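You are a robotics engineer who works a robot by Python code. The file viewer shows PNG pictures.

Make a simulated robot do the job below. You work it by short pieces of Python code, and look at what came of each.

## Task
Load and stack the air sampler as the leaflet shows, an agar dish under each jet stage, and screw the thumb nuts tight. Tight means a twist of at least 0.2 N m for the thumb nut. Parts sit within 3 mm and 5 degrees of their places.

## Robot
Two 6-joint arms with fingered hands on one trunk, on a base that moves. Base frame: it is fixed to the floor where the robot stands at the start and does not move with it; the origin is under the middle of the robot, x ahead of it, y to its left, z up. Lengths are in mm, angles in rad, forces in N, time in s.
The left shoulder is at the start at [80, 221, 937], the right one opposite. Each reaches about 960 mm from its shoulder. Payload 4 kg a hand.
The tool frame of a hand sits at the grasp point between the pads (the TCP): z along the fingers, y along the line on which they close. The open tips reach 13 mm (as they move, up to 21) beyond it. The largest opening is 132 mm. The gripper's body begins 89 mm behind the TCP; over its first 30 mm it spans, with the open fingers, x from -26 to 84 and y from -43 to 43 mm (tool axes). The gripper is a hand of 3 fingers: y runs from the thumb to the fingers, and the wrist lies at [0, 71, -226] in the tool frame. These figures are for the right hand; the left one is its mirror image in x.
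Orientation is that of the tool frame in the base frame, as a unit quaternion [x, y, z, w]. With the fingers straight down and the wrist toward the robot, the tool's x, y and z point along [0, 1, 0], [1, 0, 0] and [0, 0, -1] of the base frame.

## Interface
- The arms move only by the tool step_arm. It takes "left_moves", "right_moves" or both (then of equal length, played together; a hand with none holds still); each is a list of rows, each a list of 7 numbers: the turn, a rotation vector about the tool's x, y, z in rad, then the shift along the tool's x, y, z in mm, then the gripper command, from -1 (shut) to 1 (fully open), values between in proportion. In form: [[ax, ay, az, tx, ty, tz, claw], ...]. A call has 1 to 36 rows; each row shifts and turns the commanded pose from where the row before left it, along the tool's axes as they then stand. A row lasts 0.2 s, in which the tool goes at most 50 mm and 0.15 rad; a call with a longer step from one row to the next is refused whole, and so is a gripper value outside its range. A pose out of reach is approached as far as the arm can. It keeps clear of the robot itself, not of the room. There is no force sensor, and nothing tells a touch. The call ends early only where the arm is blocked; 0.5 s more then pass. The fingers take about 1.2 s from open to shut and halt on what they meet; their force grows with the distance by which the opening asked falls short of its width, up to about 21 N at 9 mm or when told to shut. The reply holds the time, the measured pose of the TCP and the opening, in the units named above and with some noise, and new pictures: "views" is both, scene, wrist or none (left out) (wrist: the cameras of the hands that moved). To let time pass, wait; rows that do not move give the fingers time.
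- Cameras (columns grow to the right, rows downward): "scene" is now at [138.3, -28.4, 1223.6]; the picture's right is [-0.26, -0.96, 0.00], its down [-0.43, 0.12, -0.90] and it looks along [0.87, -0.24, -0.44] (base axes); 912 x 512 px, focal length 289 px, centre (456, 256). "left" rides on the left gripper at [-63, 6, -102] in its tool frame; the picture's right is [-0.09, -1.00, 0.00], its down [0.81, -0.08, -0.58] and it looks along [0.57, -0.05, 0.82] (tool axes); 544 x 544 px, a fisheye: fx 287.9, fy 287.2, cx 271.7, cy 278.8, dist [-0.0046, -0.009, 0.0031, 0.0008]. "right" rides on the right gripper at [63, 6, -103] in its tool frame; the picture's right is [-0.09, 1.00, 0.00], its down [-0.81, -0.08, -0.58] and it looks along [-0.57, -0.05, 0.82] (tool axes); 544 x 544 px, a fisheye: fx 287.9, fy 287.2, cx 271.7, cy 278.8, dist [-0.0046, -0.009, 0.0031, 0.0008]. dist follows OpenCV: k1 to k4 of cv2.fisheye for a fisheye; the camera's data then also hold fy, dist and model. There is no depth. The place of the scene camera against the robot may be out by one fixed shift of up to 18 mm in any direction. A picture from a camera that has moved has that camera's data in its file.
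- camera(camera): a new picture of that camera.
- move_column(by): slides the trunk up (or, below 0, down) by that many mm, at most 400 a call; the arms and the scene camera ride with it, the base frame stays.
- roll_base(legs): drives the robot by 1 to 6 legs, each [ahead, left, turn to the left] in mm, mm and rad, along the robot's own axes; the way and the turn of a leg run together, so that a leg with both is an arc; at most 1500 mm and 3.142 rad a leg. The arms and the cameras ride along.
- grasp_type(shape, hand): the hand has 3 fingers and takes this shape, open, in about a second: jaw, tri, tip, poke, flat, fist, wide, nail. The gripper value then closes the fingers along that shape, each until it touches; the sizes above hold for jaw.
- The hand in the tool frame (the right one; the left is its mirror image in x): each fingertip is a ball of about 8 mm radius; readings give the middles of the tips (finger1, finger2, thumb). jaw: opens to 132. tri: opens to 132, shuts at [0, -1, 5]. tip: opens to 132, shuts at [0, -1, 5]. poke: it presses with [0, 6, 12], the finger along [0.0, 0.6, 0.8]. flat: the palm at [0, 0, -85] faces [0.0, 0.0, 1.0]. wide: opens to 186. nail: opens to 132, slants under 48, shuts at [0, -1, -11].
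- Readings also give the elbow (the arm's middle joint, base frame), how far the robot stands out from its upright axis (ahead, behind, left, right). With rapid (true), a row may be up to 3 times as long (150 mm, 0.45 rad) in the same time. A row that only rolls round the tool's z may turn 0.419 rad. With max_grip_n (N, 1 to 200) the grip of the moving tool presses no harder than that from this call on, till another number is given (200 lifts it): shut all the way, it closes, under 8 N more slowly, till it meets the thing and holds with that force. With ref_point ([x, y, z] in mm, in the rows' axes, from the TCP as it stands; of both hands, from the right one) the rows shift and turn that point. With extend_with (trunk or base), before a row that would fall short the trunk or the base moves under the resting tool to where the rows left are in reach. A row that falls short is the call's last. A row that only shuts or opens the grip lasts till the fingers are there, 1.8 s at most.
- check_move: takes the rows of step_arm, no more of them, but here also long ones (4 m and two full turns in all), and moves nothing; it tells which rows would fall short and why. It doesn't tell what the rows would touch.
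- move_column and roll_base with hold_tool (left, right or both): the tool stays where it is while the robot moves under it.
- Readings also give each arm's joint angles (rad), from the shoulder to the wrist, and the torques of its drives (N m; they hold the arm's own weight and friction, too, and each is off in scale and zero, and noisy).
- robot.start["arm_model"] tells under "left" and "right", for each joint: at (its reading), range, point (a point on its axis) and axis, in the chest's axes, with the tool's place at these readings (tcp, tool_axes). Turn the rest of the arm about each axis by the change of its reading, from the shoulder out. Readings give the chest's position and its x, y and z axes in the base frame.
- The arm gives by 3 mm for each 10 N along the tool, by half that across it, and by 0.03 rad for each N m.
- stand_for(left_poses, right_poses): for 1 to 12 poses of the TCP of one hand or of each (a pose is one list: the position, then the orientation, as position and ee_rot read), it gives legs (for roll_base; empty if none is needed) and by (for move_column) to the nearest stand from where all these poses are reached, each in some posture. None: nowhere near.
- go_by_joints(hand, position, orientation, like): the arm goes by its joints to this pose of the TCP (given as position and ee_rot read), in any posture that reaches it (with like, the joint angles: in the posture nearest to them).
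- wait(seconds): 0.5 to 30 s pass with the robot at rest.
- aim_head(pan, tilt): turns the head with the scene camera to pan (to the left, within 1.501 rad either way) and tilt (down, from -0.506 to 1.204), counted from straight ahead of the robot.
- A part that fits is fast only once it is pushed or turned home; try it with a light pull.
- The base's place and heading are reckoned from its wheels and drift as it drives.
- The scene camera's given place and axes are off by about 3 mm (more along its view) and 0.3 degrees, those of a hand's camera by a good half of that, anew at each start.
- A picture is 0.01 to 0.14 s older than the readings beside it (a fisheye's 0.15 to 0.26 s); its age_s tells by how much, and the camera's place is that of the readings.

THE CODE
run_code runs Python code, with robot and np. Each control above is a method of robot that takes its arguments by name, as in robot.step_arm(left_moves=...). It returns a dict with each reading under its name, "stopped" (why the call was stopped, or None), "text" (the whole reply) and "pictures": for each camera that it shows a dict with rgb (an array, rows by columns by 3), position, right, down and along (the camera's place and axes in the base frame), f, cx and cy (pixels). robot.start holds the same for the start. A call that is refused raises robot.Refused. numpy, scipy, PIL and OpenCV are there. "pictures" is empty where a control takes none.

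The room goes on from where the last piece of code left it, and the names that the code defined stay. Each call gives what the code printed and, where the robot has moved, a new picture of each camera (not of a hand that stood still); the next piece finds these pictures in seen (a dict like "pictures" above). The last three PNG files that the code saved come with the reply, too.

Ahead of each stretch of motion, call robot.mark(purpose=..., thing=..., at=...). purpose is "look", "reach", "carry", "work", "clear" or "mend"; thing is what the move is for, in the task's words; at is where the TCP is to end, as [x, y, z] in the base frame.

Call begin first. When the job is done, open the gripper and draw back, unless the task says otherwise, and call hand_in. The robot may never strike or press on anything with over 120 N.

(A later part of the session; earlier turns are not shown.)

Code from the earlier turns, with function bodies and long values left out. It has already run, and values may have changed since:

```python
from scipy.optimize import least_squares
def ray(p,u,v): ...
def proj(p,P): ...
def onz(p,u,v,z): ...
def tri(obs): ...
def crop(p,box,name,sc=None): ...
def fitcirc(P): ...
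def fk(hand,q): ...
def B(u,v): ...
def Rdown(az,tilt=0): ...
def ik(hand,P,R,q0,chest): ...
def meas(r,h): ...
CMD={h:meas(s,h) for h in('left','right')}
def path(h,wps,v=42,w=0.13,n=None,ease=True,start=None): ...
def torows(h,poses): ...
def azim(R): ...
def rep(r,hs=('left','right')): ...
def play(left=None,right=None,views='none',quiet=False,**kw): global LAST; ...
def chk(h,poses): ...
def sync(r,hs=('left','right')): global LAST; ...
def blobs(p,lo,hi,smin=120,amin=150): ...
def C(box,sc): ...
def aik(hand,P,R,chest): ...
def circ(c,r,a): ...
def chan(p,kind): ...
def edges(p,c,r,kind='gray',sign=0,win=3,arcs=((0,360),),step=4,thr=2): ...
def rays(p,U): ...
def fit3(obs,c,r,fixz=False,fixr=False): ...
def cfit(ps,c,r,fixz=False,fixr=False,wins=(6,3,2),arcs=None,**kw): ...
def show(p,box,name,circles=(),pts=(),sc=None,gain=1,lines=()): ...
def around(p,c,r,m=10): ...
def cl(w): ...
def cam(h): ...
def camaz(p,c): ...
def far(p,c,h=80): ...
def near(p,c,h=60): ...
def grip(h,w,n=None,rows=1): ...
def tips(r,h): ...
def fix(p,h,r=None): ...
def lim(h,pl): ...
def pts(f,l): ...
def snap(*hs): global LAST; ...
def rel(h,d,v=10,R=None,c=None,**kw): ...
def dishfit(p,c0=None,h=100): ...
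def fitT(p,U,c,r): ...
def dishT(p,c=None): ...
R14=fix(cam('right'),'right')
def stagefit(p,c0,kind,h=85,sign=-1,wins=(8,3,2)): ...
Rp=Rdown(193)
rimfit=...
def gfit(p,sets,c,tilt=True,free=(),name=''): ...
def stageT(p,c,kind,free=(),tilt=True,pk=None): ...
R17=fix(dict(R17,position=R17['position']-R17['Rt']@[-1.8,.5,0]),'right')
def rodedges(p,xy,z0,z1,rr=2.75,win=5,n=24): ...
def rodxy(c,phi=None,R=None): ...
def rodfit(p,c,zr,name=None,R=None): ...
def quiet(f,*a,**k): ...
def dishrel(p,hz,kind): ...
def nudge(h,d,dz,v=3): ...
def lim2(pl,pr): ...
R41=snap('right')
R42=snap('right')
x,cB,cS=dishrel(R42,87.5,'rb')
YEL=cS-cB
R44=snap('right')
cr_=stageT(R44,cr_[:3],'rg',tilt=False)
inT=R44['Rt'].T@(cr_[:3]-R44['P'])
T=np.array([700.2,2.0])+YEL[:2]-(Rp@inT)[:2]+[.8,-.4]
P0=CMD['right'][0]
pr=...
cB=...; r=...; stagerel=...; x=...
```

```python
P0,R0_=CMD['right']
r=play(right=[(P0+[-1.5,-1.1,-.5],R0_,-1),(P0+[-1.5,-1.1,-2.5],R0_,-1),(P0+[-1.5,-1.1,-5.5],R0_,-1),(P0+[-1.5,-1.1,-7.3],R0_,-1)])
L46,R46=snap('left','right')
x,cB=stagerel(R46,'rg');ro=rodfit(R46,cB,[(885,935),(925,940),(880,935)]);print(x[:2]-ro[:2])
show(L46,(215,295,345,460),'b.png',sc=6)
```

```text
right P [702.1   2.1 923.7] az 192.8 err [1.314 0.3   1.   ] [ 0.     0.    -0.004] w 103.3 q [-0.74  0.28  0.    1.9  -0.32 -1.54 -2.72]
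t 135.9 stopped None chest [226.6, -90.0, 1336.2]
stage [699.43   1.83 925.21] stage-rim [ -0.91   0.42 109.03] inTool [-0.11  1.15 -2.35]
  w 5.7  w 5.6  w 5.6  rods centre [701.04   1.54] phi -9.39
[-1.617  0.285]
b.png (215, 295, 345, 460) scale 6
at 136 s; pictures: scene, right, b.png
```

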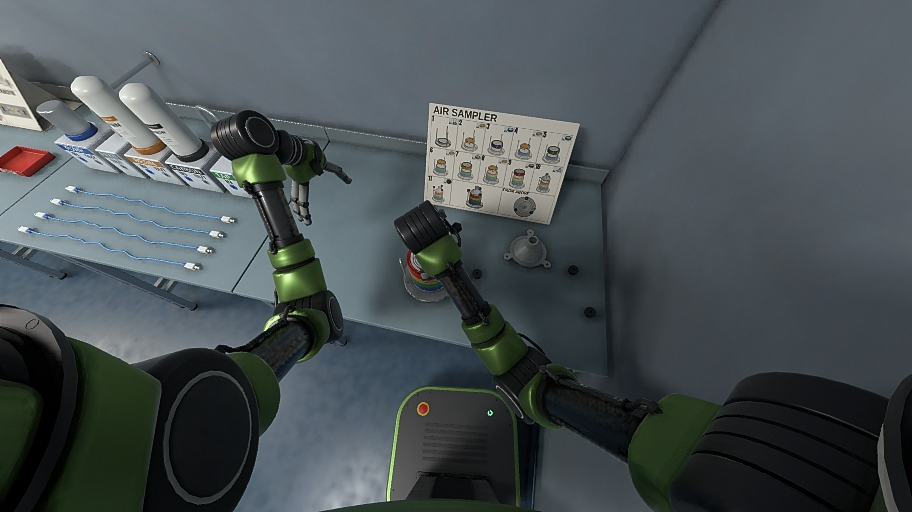

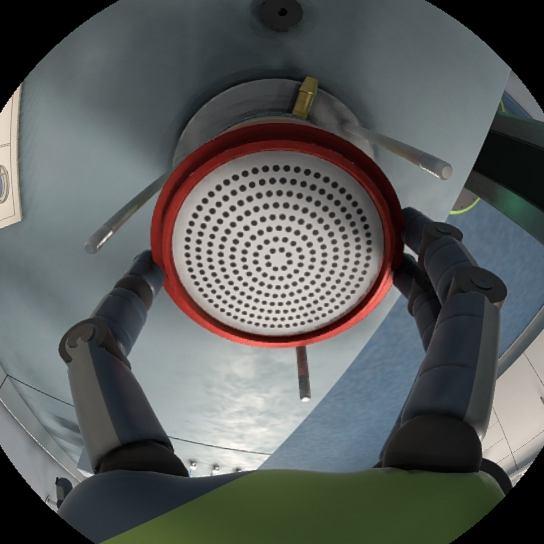

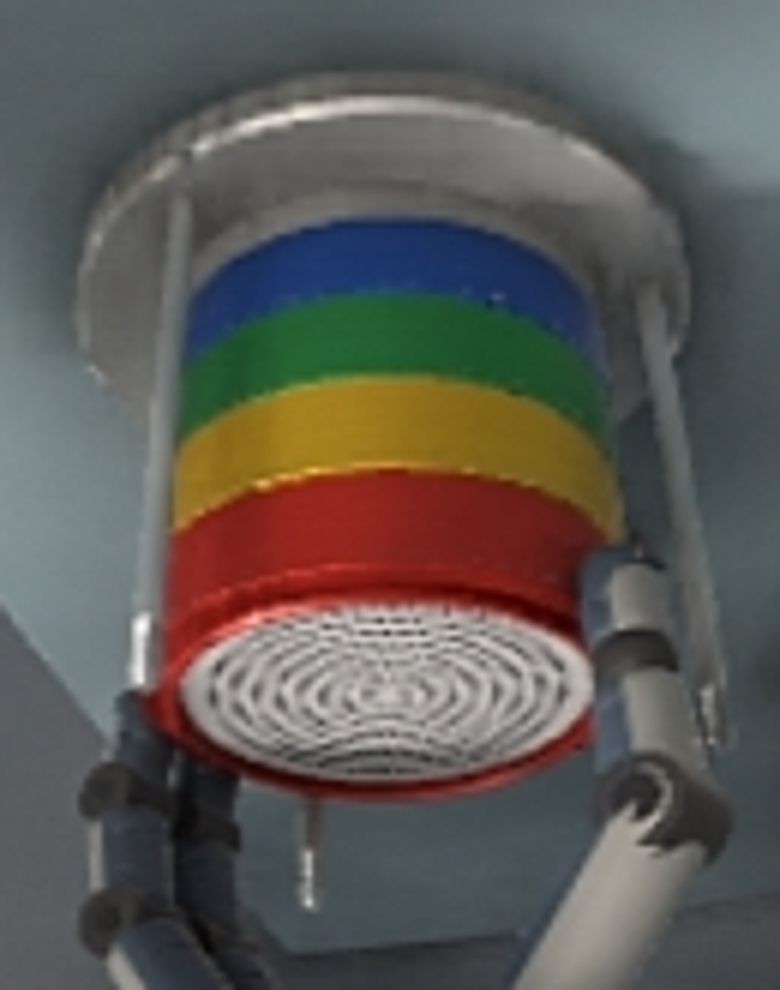

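```python
P0,R0_=CMD['right']
r=play(right=[(P0+[1.2,-.2,-.3],R0_,-1)]*2)
robot.mark(purpose='clear',thing='red jet stage',at=[715,-30,990])
r=grip('right',126)
R47=snap('right');x,cB=stagerel(R47,'rg');ro=rodfit(R47,cB,[(885,935),(925,940),(880,935)]);print(x[:2]-ro[:2])
R14=fix(dict(R14,position=R14['position']-R14['Rt']@[-1.8,.5,0]),'right')
show(R14,(65,190,215,335),'a.png',sc=6,gain=1.4)
show(R17,(15,250,195,450),'b.png',sc=5,gain=1.6)
crop(seen['scene'],(495,220,560,280),'c.png',14)
```

```text
right P [700.7   1.7 923.9] az 192.8 err [-1.286  0.1    1.5  ] [-0.002  0.001 -0.003] w 103.3 q [-0.74  0.28  0.    1.89 -0.32 -1.54 -2.73]
t 137.2 stopped None chest [226.0, -89.4, 1336.5]
right P [701.9   2.4 923.1] az 192.9 err [-0.086  0.8    0.7  ] [ 0.    -0.003 -0.002] w 126.5 q [-0.74  0.28  0.    1.89 -0.32 -1.54 -2.72]
t 138.3 stopped None chest [226.0, -89.4, 1336.5]
[[10.8, 71.1, 4.7], [-12.8, 70.9, 5.7], [0.4, -71.3, 4.1]]
stage [699.71   1.73 924.08] stage-rim [  0.11   0.35 109.22] inTool [-0.2   1.05 -3.07]
  w 5.7  w 5.7  w 5.7  rods centre [700.34   1.56] phi -9.40
[-0.633  0.168]
a.png (65, 190, 215, 335) scale 6
b.png (15, 250, 195, 450) scale 5
c.png (495, 220, 560, 280) scale 14
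at 139 s; pictures: scene, right, a.png, b.png, c.png
```

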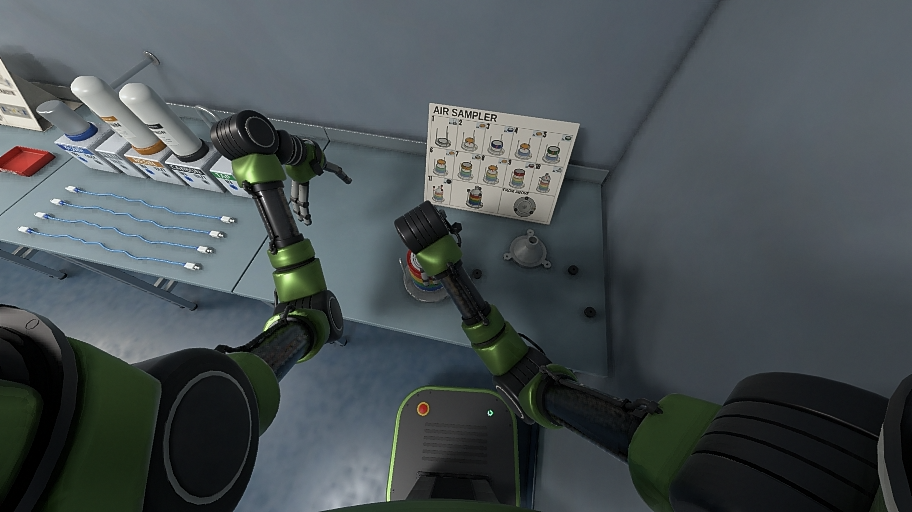

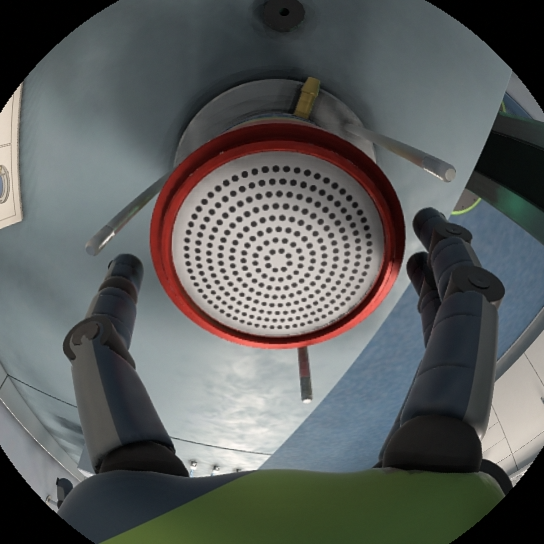

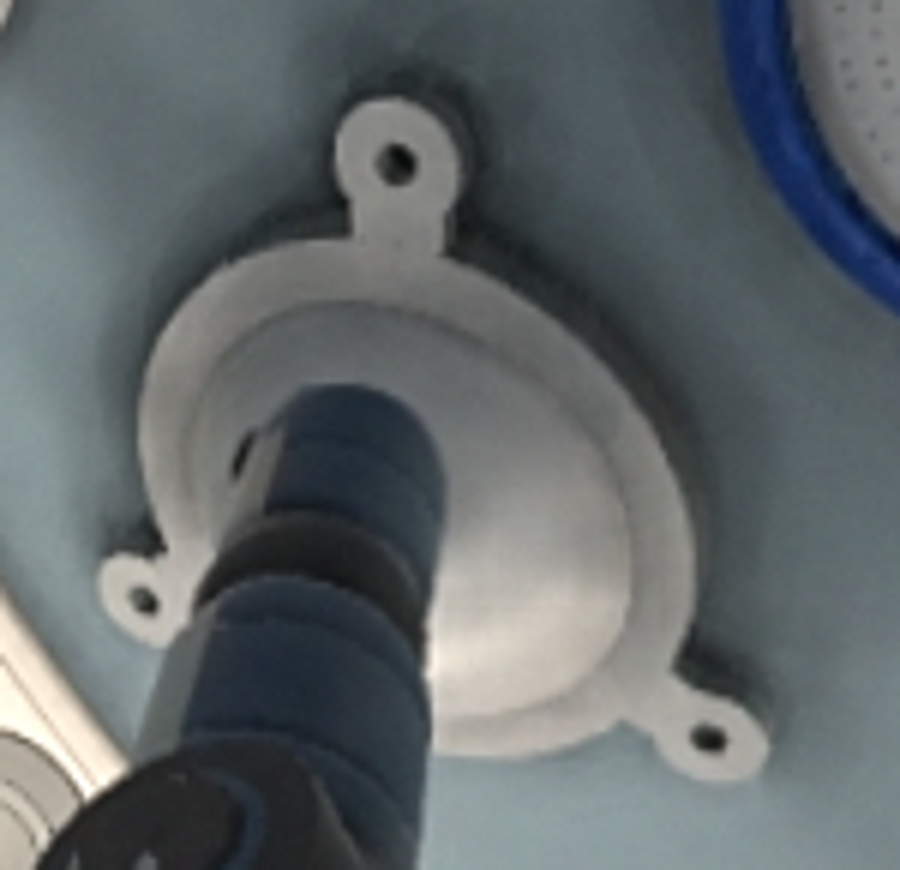

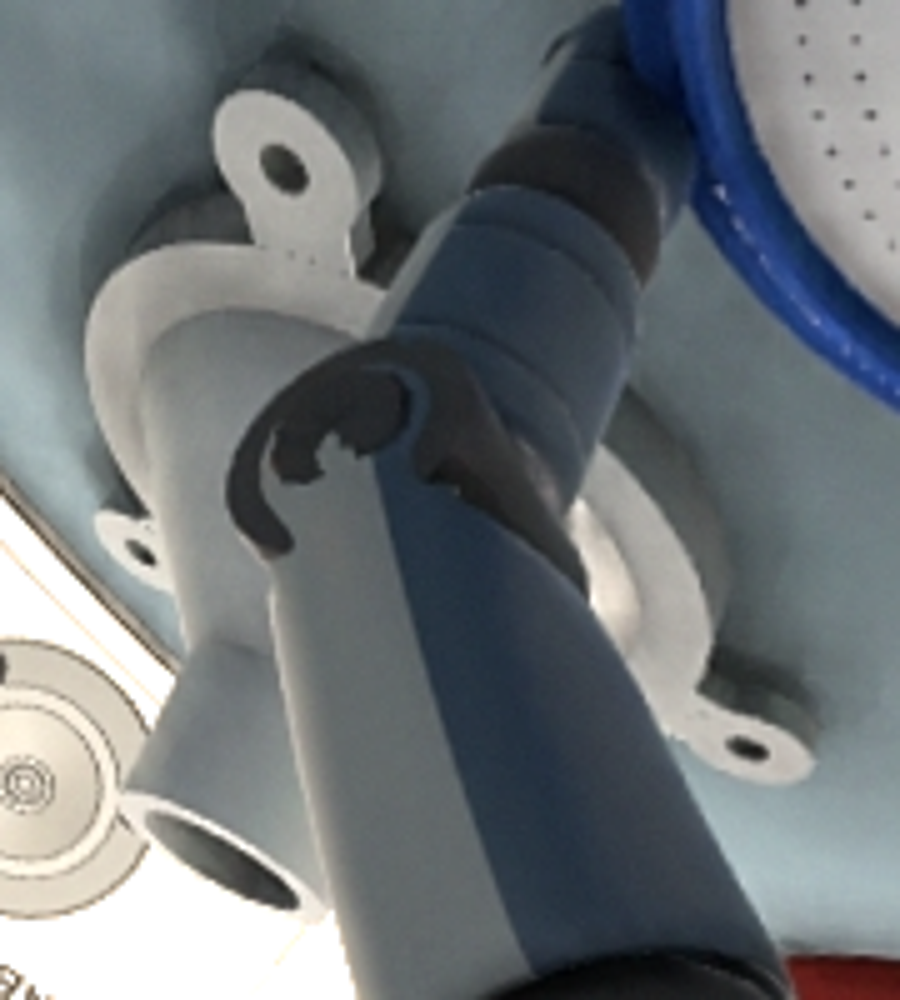

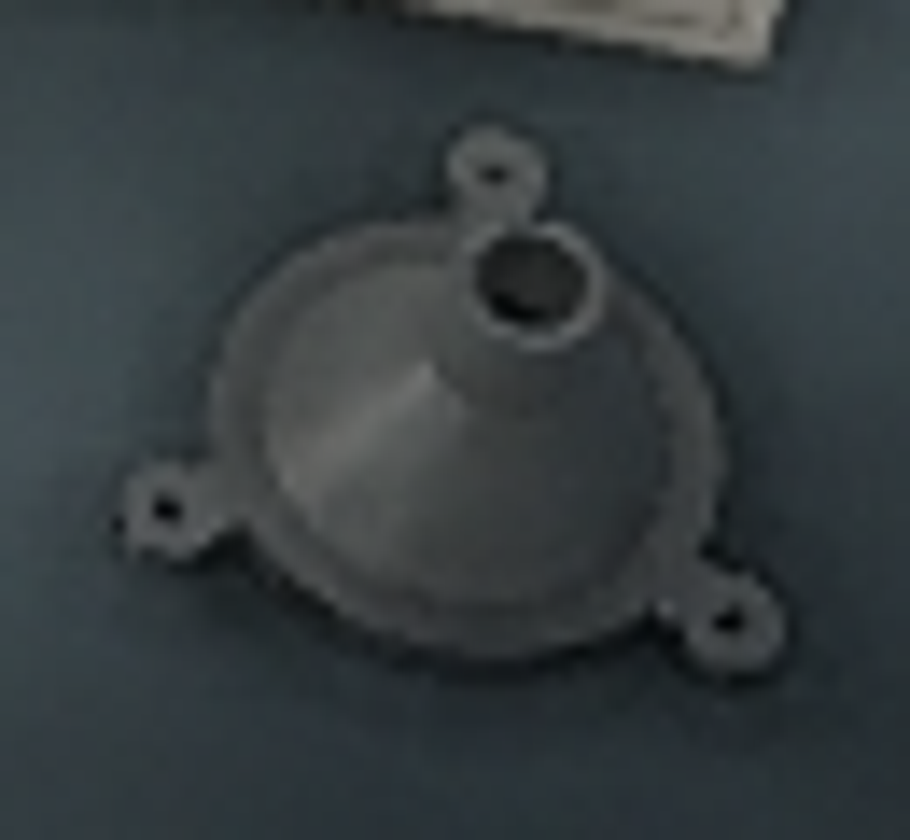

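```python
A=C((65,190),6);Bq=C((15,250),5);Cq=C((495,220),14);S5=seen['scene']
H=[]
for a,b in [((396,162),(283,167)),((142,600),(140,552)),((709,738),(746,748))]:
    X,e=tri([(R14,*A(*a)),(R17,*Bq(*b))]);print(X.round(1),e);H.append(X)
for z in (808,810,812):
    Hh=np.array([onz(R14,*A(*a),z) for a in[(396,162),(142,600),(709,738)]]);c=Hh.mean(0);print(z,c,np.linalg.norm(Hh-c,axis=1),np.degrees(np.arctan2(Hh[:,1]-c[1],Hh[:,0]-c[0])))
    Hh=np.array([onz(R17,*Bq(*a),z) for a in[(283,167),(140,552),(746,748)]]);c=Hh.mean(0);print(z,c,np.linalg.norm(Hh-c,axis=1),np.degrees(np.arctan2(Hh[:,1]-c[1],Hh[:,0]-c[0])))
cc=np.array(H).mean(0)
for nm,uv in(('top',(222,860)),):
    hs=np.arange(820,900);e=[np.linalg.norm(proj(R17,[cc[0],cc[1],h])[0]-Bq(*uv)) for h in hs];print(nm,hs[np.argmin(e)],min(e))
show(R17,(15,250,195,450),'b.png',[([*cc[:2],882],15),([*cc[:2],852],15),([*cc[:2],810],54),([*cc[:2],800],54),([*cc[:2],810],45)],sc=5,gain=1.6)
show(R47,(60,140,180,270),'a.png',[([*q,z],2.9) for q in rodxy(ro,ro[2]) for z in (935,948)],sc=8)
show(R47,(380,120,480,200),'c.png',[([*q,z],2.9) for q in rodxy(ro,ro[2]) for z in (935,948)],sc=10)
```

```text
[ 757.3 -336.5  808. ] [array([-0.2, -0.3]), array([0.4, 0.3])]
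[ 872.  -295.9  807.2] [array([-0.1, -0.1]), array([0.2, 0.1])]
[ 779.9 -217.5  807.5] [array([-0.3, -0.1]), array([0.4, 0.1])]
808 [ 802.522 -283.238  808.   ] [69.684 69.697 69.63 ] [-130.512  -10.455  109.526]
808 [ 802.416 -283.914  808.   ] [69.474 69.163 69.464] [-130.373  -10.511  109.336]
810 [ 800.753 -283.911  810.   ] [69.076 69.089 69.023] [-130.512  -10.455  109.526]
810 [ 799.138 -285.26   810.   ] [68.258 67.953 68.248] [-130.373  -10.511  109.336]
812 [ 798.984 -284.585  812.   ] [68.468 68.48  68.415] [-130.512  -10.455  109.526]
812 [ 795.861 -286.607  812.   ] [67.042 66.742 67.033] [-130.373  -10.511  109.336]
top 867 0.14067994010060555
b.png (15, 250, 195, 450) scale 5
a.png (60, 140, 180, 270) scale 8
c.png (380, 120, 480, 200) scale 10
at 139 s; pictures: b.png, a.png, c.png
```

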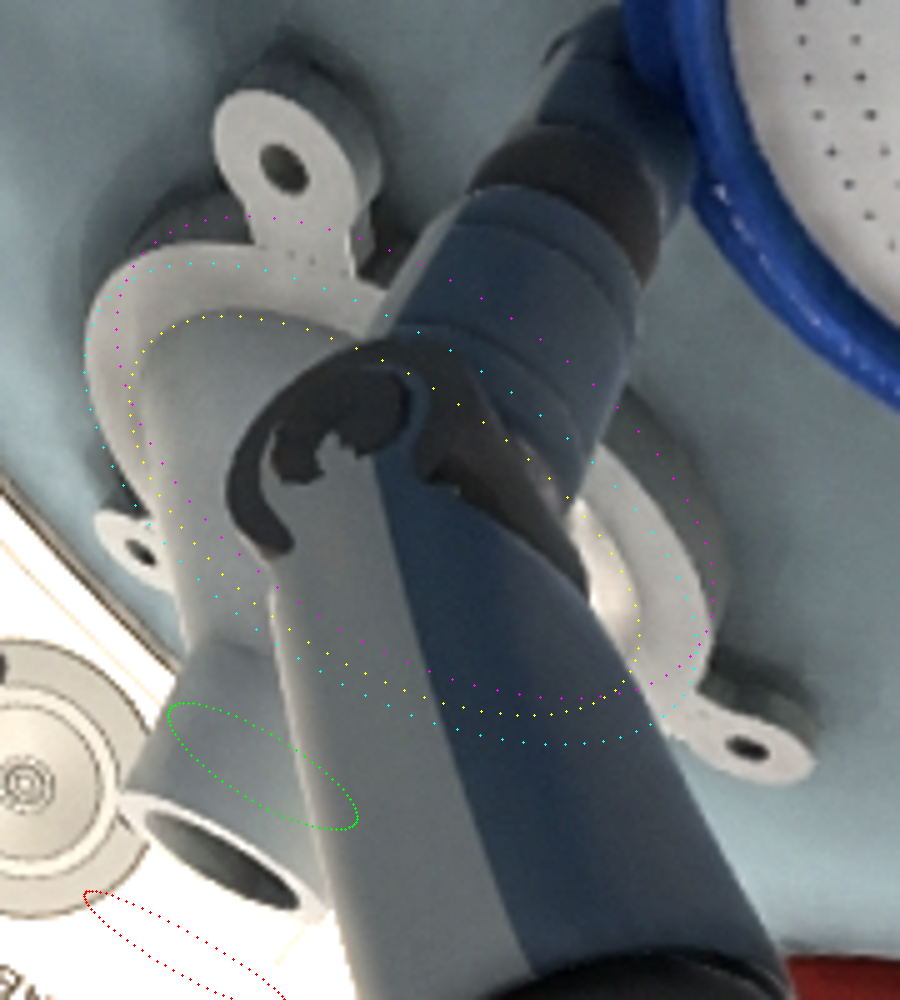

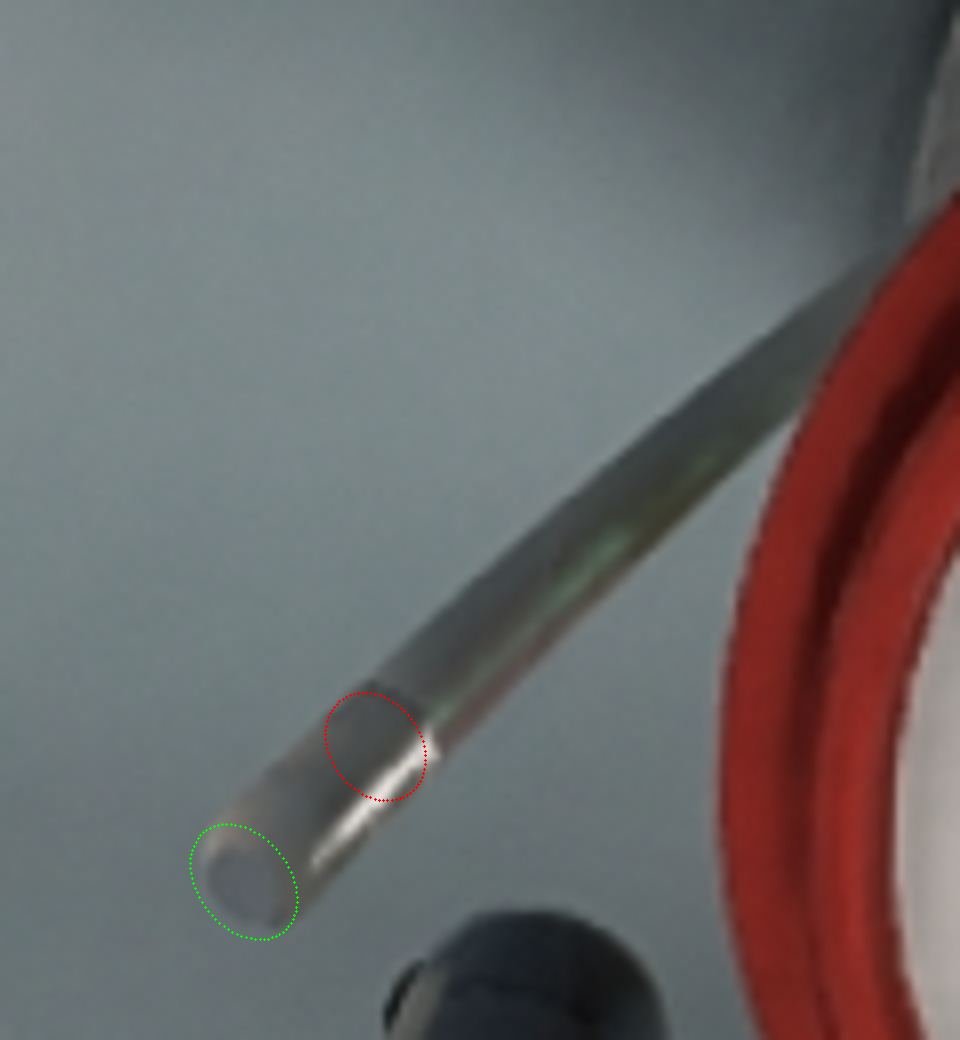

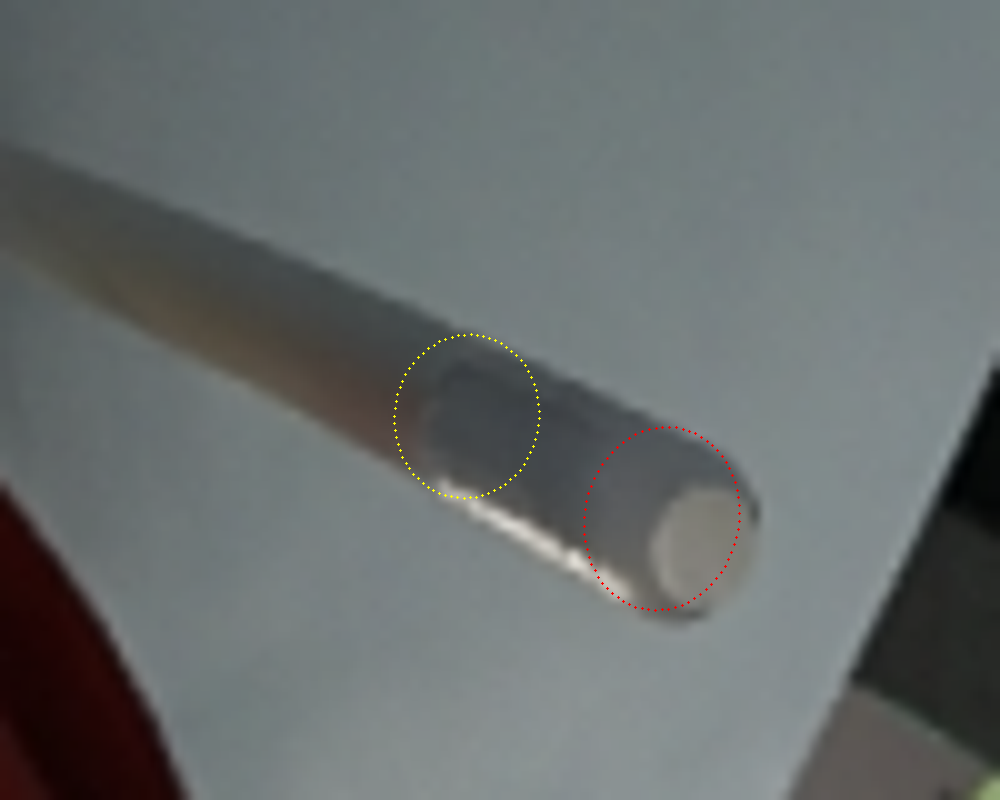

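```python
P0=CMD['right'][0]
pr=path('right',[(P0+[0,0,30],None,None),(P0+[8,-14,58],None,None),([765,-170,980],Rdown(182),cl(90)),([798,-275,935],Rdown(171),cl(60)),([800.5,-283.5,905],Rdown(170),None)],v=40)
if lim('right',pr):
    robot.mark(purpose='reach',thing='inlet cone',at=[800,-284,863])
    r=play(right=pr);R48=snap('right');print(r['right_fingertips'],R48['P'])
    show(R48,(150,90,390,330),'a.png',[([800,-284,870],15.5),([800,-284,810.5],54)],pts=[[*q,810.5] for q in rodxy([800,-284],np.radians(-10.45))],sc=5,gain=1.4)
```

```text
qmin [-0.73  0.22  0.    1.91 -0.32 -1.68 -2.95] qmax [-0.09  0.35  0.    2.06 -0.16 -1.45 -2.75]
every row is in reach
right P [ 798.5 -283.8  904.6] az 170.0 err [-2.  -0.3 -0.4] [0.006 0.002 0.   ] w 57.9 q [-0.1   0.22  0.    1.92 -0.17 -1.46 -2.92]
t 141.6 stopped None chest [225.8, -90.9, 1335.9]
[[11.4, 37.8, 5.2], [-12.1, 36.8, 5.0], [0.4, -37.8, 4.2]] [ 798.224 -284.77   905.388]
a.png (150, 90, 390, 330) scale 5
at 142 s; pictures: scene, right, a.png
```

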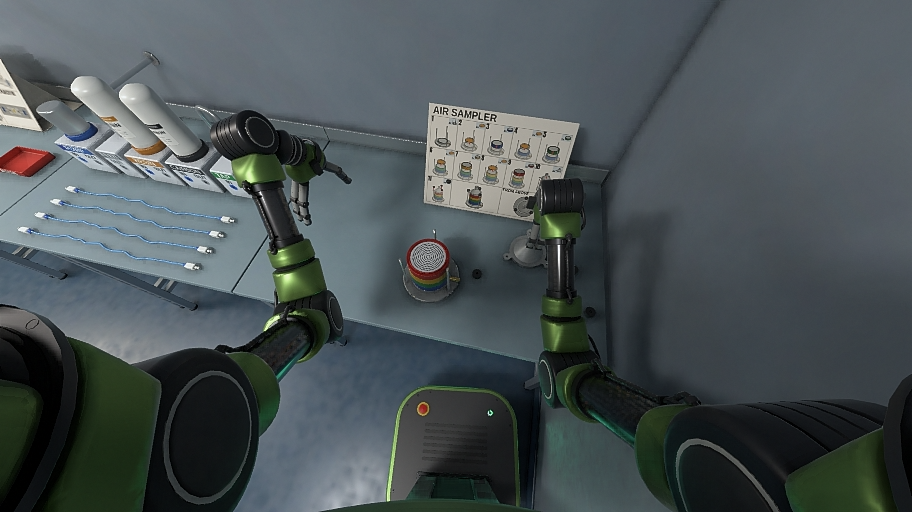

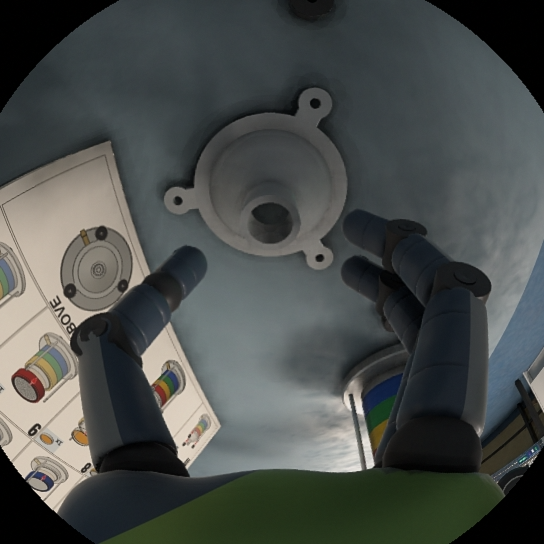

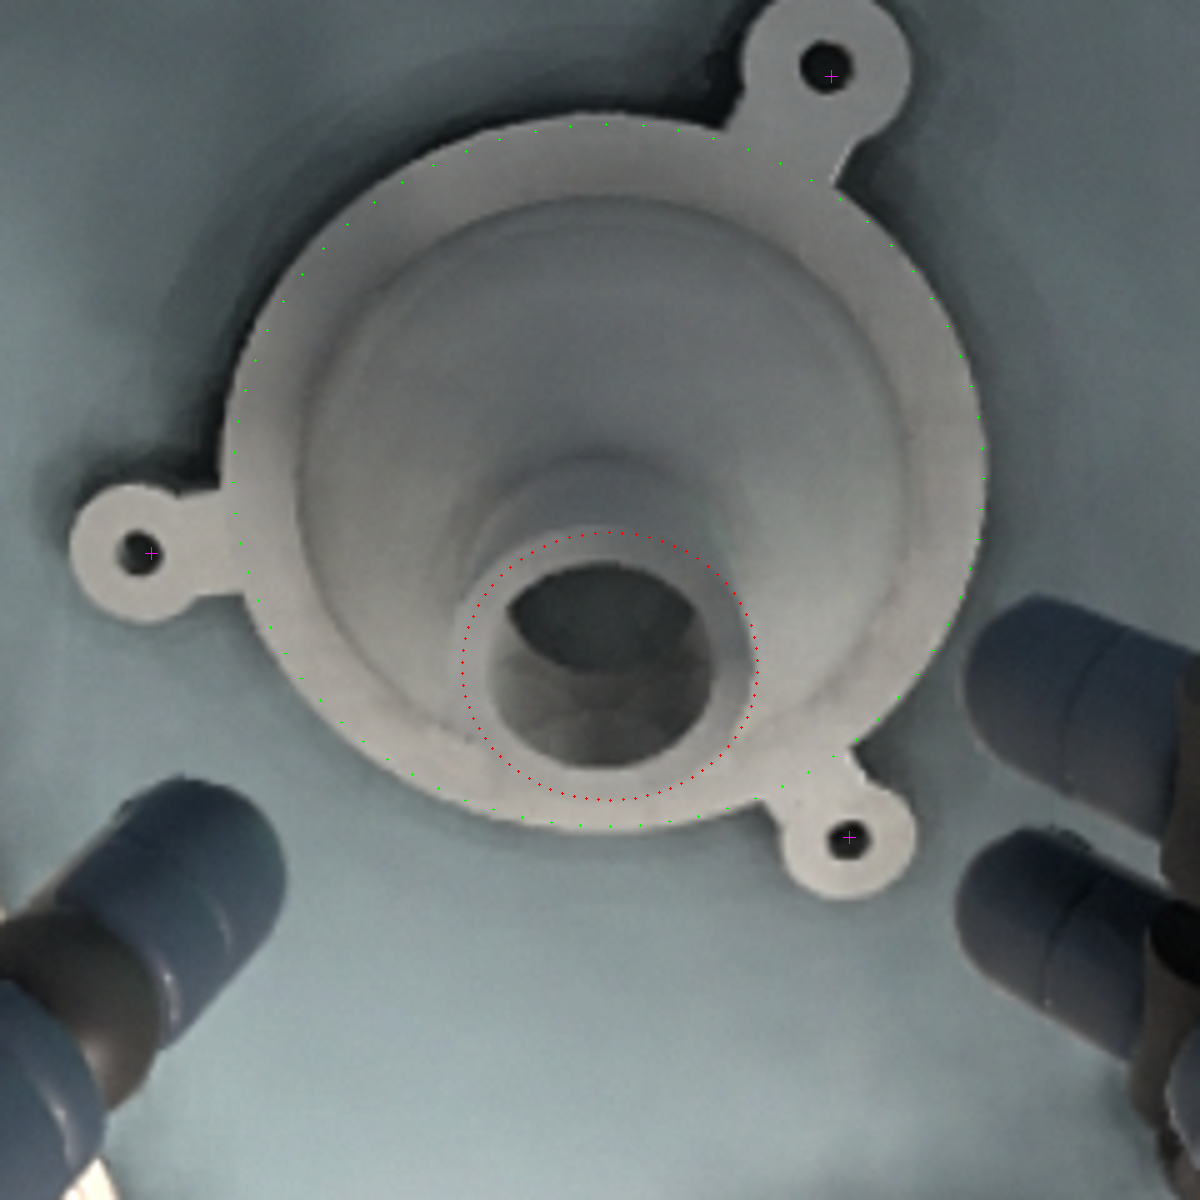

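```python
def conefit(p,c,phi,lugs=(0,1,2),tilt=False,R=68.,free=False,arcs=None,tube=None,wins=(6,3,2)):
    c=np.array(c,float);O=np.array(p['position']);x=np.array([*c,phi,0,0,0,0,0.])
    def frame(x):
        n=np.array([x[4],x[5],1.]) if tilt else np.array([0,0,1.]);n/=np.linalg.norm(n)
        e=np.array([np.cos(x[3]),np.sin(x[3]),0]);e-=n*(e@n);e/=np.linalg.norm(e);f=np.cross(n,e)
        return n,[x[:3]+R*(np.cos(k*2*np.pi/3)*e+np.sin(k*2*np.pi/3)*f) for k in range(3)]
    for w in wins:
        n,Hs=frame(x);S=[];ph=np.degrees(x[3])
        for k in lugs:
            a=ph+120*k
            S.append((k,0,edges(p,Hs[k],RL+x[6],kind='gray',sign=0,arcs=((a-100,a+100),),win=w,step=8)))
            S.append((k,1,edges(p,Hs[k],RH+x[7],kind='gray',sign=1,arcs=((0,360),),win=min(w,3),step=15)))
        S.append((3,2,edges(p,x[:3],RF+x[8],kind='gray',sign=0,arcs=arcs or [(ph+120*k+15,ph+120*k+105) for k in range(3)],win=w,step=3)))
        if tube: S.append((4,3,edges(p,x[:3]+n*tube[0],tube[1],kind='gray',sign=1,win=min(w,4),step=8)))
        S=[(k,t,rays(p,U)) for k,t,U in S if len(U)]
        def res(y):
            n,Hs=frame(y);o=[]
            for k,t,D in S:
                cc=Hs[k] if k<3 else (y[:3] if k==3 else y[:3]+n*tube[0])
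                P=O+D*(((cc-O)@n)/(D@n))[:,None];rr=([RL,RH,RF][t]+(y[6+t] if free else 0)) if t<3 else tube[1]
                o.append(np.linalg.norm(P-cc,axis=1)-rr)
            return np.concatenate(o+[1e-3*y[4:]])
        o=least_squares(res,x,loss='cauchy',f_scale=.2);x=o.x
    print('cone',x[:3].round(2),'phi %.2f'%np.degrees(x[3]),'tilt',np.degrees(x[4:6]).round(2),'dr',x[6:].round(2),'res %.2f'%np.median(np.abs(o.fun)),'inTool',(p['Rt'].T@(x[:3]-p['P'])).round(2),'phi-yaw %.2f'%(np.degrees(x[3])-azim(p['Rt'])))
    return x,frame(x)[1]
RL,RH,RF=11.3,3.6,54.
x,Hs=conefit(R48,[800.8,-284.7,812],np.radians(-10.45),free=True)
x,Hs=conefit(R48,x[:3],x[3],free=True,tilt=True)
for z in (866,868,870,872): cfit([R48],[x[0],x[1],z],11.6,kind='gray',sign=1,wins=(4,2),fixz=True)
```

```text
cone [ 800.49 -285.35  813.6 ] phi -10.29 tilt [-0. -0.] dr [-0.4  -0.18  0.3 ] res 0.09 inTool [ 0.48 -2.47 91.79] phi-yaw -180.46
cone [ 800.57 -285.36  813.64] phi -10.25 tilt [ 0.29 -0.06] dr [-0.4  -0.18  0.29] res 0.06 inTool [ 0.48 -2.54 91.74] phi-yaw -180.42
circle [ 801.4  -282.78  866.  ] r 12.23 res 0.08 [89]
circle [ 801.15 -283.65  868.  ] r 12.06 res 0.08 [89]
circle [ 800.91 -284.52  870.  ] r 11.88 res 0.08 [89]
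circle [ 800.66 -285.38  872.  ] r 11.71 res 0.08 [89]
at 142 s; pictures: none, as the robot has not moved
```

```python
RL,RH,RF=10.9,3.42,54.3
r=rel('right',[3.3,-1.0,-39.5],v=20,c=cl(50))
r=grip('right',None,15)
R49=snap('right')
x,Hs=conefit(R49,[800.5,-285.3,813],x[3],lugs=(0,2),tilt=True,arcs=[(245,335),(140,215)],wins=(8,4,2))
show(R49,(120,60,420,360),'a.png',[(h,RL) for h in Hs]+[(x[:3],RF)],sc=4,gain=1.4)
```

```text
right P [ 802.6 -285.6  864.3] az 170.0 err [-1.2 -1.1 -1.2] [0.003 0.003 0.   ] w 49.2 q [-0.1   0.19  0.    1.84 -0.17 -1.35 -2.9 ]
t 143.2 stopped None chest [225.8, -91.0, 1335.9]
right P [ 802.4 -285.2  864.6] az 170.0 err [-1.4 -0.7 -0.9] [0.003 0.003 0.   ] w 25.1 q [-0.1   0.19  0.    1.84 -0.17 -1.35 -2.9 ]
t 144.6 stopped None chest [226.1, -91.1, 1335.9]
[[11.8, 22.0, 5.1], [-11.8, 19.2, 4.9], [-0.1, -20.4, 3.2]]
cone [ 801.46 -284.95  811.94] phi -10.68 tilt [-0.27 -0.01] dr [0. 0. 0.] res 0.05 inTool [ 0.01  1.12 51.73] phi-yaw -180.79
a.png (120, 60, 420, 360) scale 4
at 145 s; pictures: scene, right, a.png
```

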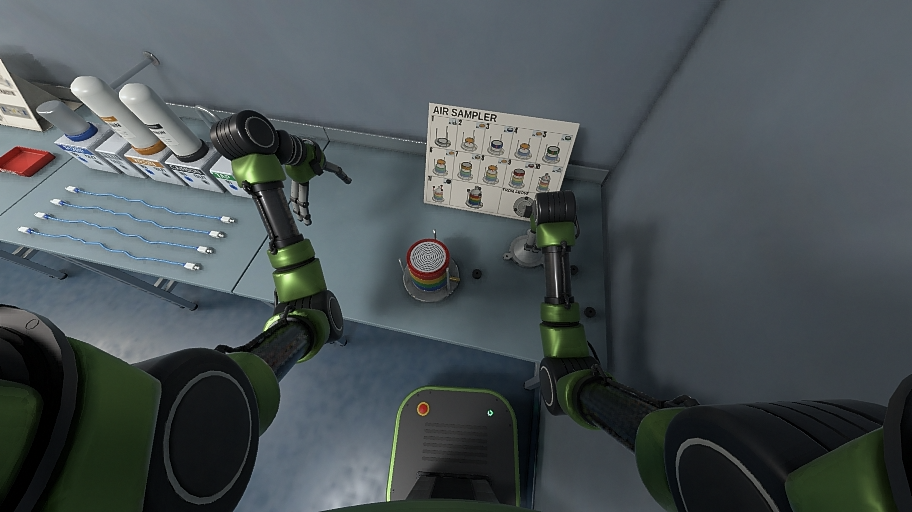

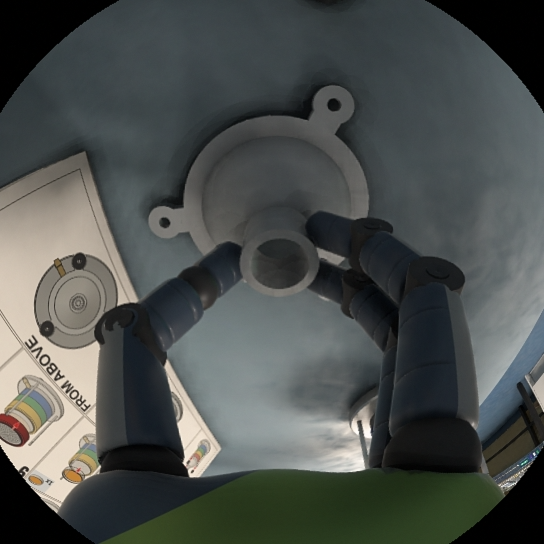

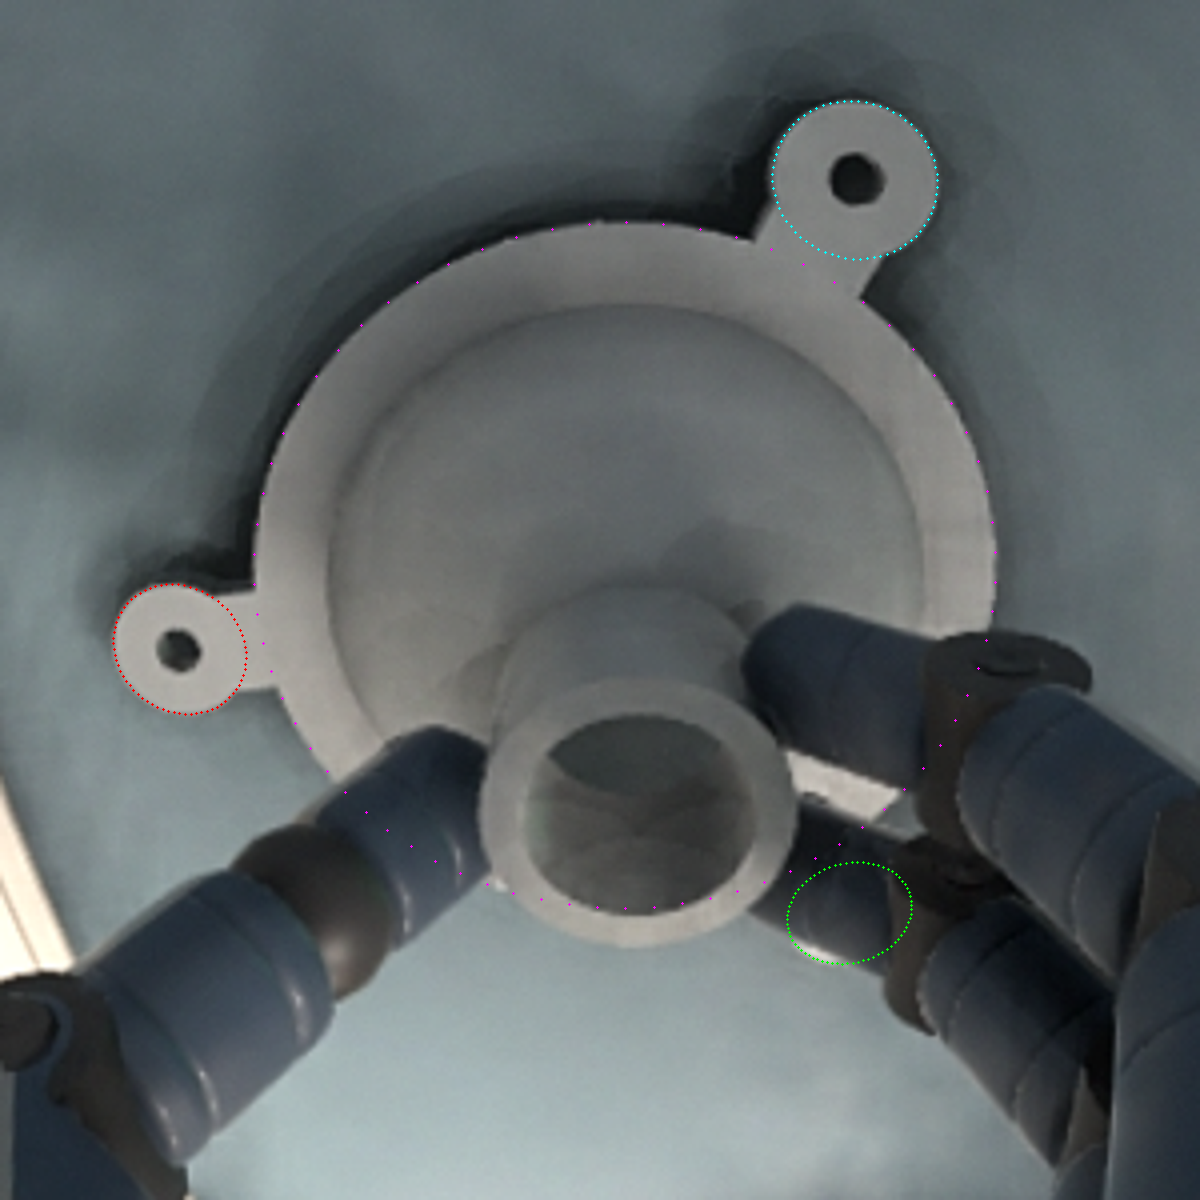

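```python
Rc_=Rdown(171.2);inC=np.array([0,1.1,51.7]);T=np.array([700.5,1.7])-(Rc_@inC)[:2]+[.5,0]
P0=CMD['right'][0]
pr=path('right',[(P0+[0,0,35],None,None),([790,-250,985],None,None),([755,-150,1038],Rc_,None),([T[0]+3,T[1]-10,1042],None,None),([T[0],T[1],1031],None,None)],v=32)
if lim('right',pr):
    robot.mark(purpose='carry',thing='inlet cone',at=[float(T[0]),float(T[1]),988])
    r=play(right=pr);print(r['right_fingertips']);L50,R50=snap('left','right')
    x,Hs=conefit(R50,R50['P']+R50['Rt']@inC,np.radians(azim(R50['Rt'])-180.7),lugs=(0,2),tilt=True,arcs=[(245,335),(140,215)],wins=(8,4,2))
    rods=rodxy([700.5,1.7],np.radians(-9.45))
    show(R50,(130,60,400,270),'a.png',[([*q,948.5],2.9) for q in rods]+[([700.5,1.7,814],79),([700.5,1.7,924.5],54)],sc=5,gain=1.2)
    show(L50,(215,295,345,470),'b.png',sc=6)
```

```text
qmin [-0.78  0.21  0.    1.86 -0.58 -1.92 -2.92] qmax [-0.09  0.5   0.    2.09 -0.17 -1.39 -2.55]
every row is in reach
right P [ 701.5   -0.5 1032.5] az 171.1 err [-0.587 -2.032  1.5  ] [-0.004  0.005 -0.002] w 23.8 q [-0.78  0.49  0.    1.95 -0.58 -1.91 -2.56]
t 148.4 stopped None chest [226.3, -88.6, 1335.8]
[[11.8, 22.0, 5.1], [-11.8, 19.2, 4.9], [-0.5, -19.1, 4.0]]
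cone [699.86   1.74 978.41] phi -9.61 tilt [-1.25 -1.08] dr [0. 0. 0.] res 0.08 inTool [-0.82  0.51 51.93] phi-yaw -180.79
a.png (130, 60, 400, 270) scale 5
b.png (215, 295, 345, 470) scale 6
at 149 s; pictures: scene, right, a.png, b.png
```

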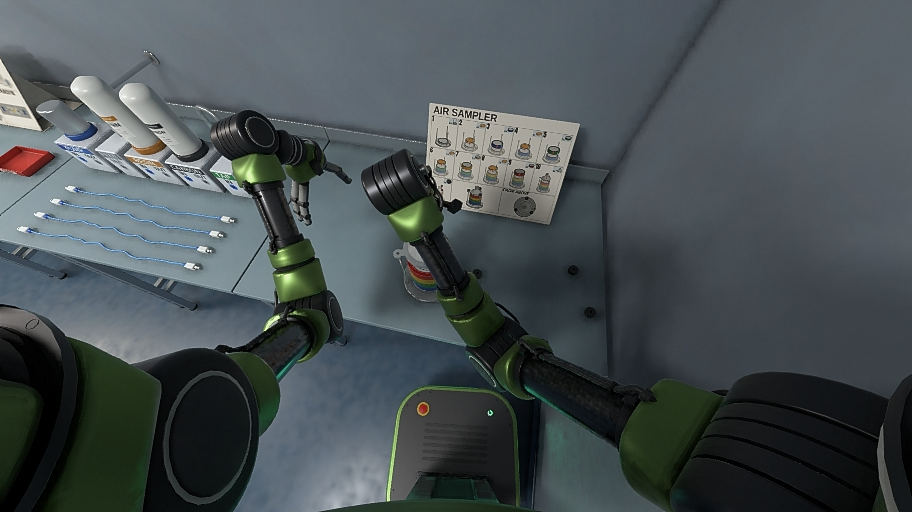

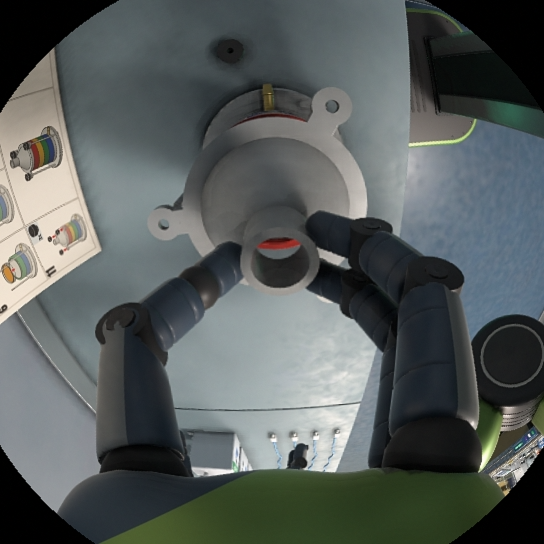

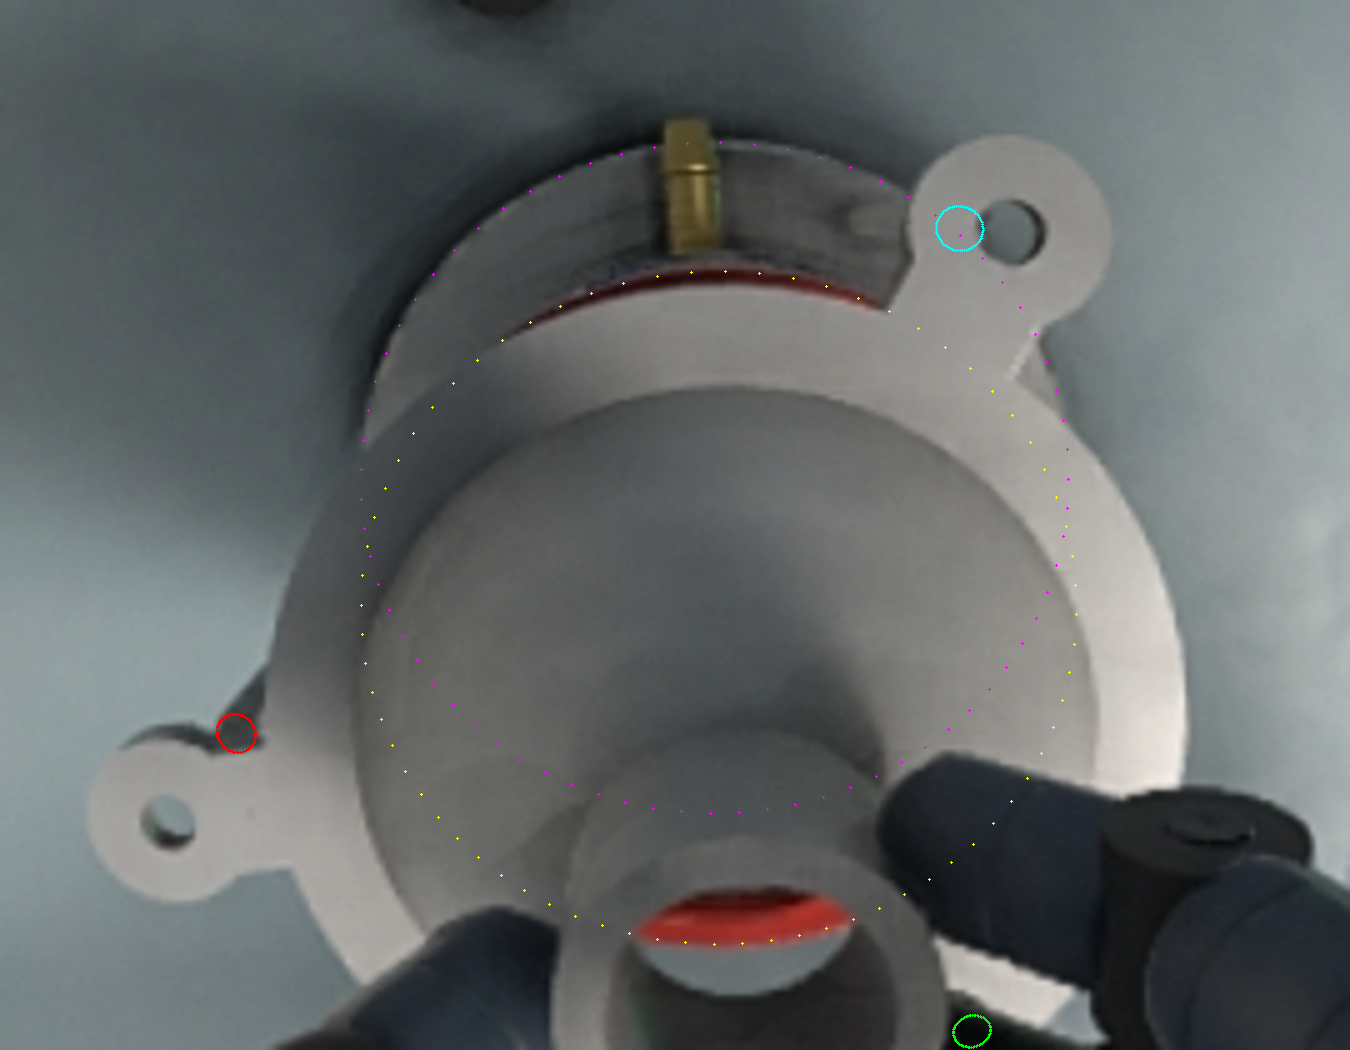

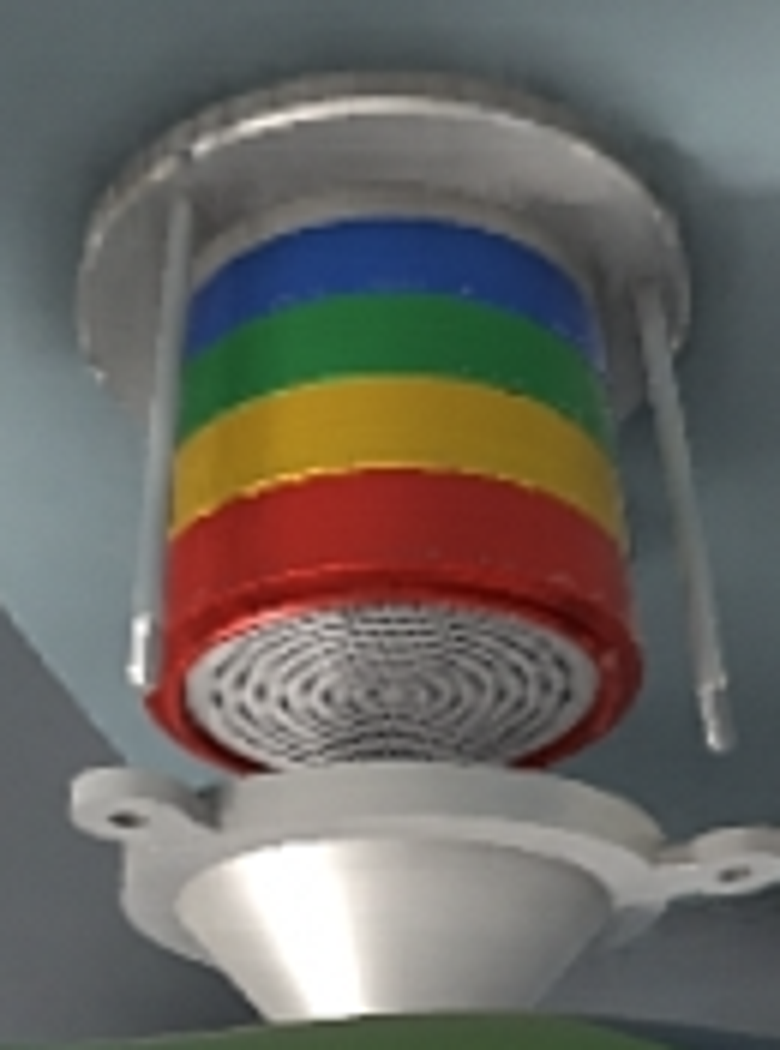

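```python
def rimfit2(p,arcs,z=814.):
    return cfit([p],[700.5,1.7,z],79.0,kind='gray',sign=-1,arcs=[arcs],wins=(5,3,2),fixr=True,fixz=True,step=2)[0]
cB=rimfit2(R50,[(196,208),(240,256),(266,325)])
cB2=cfit([R50],[700.5,1.7,814],79.0,kind='gray',sign=-1,arcs=[[(196,208),(240,256),(266,325)]],wins=(5,3,2),fixr=True,step=2)[0]
O=np.array(R50['position'])
b,w,_=rodedges(R50,rods[0],928,945,win=3,n=10);d=rods[0]-O[:2];print('rodB lateral off',(b-np.arctan2(d[1],d[0]))*np.linalg.norm(d),'normal az',np.degrees(b)+90,w)
b,w,_=rodedges(R50,rods[2],830,890,win=3,n=10);d=rods[2]-O[:2];print('rodR lateral off',(b-np.arctan2(d[1],d[0]))*np.linalg.norm(d),'normal az',np.degrees(b)+90,w)
print([ (h[:2]-q).round(2) for h,q in zip(Hs,rods)],[h[2].round(1) for h in Hs])
Lq=C((215,295),6)
for n,a,b_ in [('L',(141,682),(124,819)),('B',(722,746),(733,874))]:
    A_=onz(L50,*Lq(*a),949.5);O2=np.array(L50['position']);ra=ray(L50,*Lq(*a));rb=ray(L50,*Lq(*b_))
    print(n,A_,'lateral hole-rod',(np.arctan2(rb[1],rb[0])-np.arctan2(ra[1],ra[0]))*np.linalg.norm(A_[:2]-O2[:2]),'toward az',(np.degrees(np.arctan2(ra[1],ra[0]))+90)%360)
```

```text
circle [700.12   1.22 814.  ] r 79.00 res 0.06 [39]
circle [699.78   1.55 818.09] r 79.00 res 0.04 [39]
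rodB lateral off -1.350000000000024 normal az 120.55665905276365 4.199999999999985
rodR lateral off 0.3999999999999699 normal az 256.275817293562 5.899999999999979
[array([-0.68, -0.18]), array([-0.45,  0.11]), array([-0.78,  0.19])] [np.float64(979.7), np.float64(979.1), np.float64(976.5)]
L [676.822  63.192 949.5  ] lateral hole-rod -1.0879950293758376 toward az 328.2186280443483
B [769.12  -14.412 949.5  ] lateral hole-rod -1.355742794939206 toward az 349.0463742911769
at 149 s; pictures: none, as the robot has not moved
```

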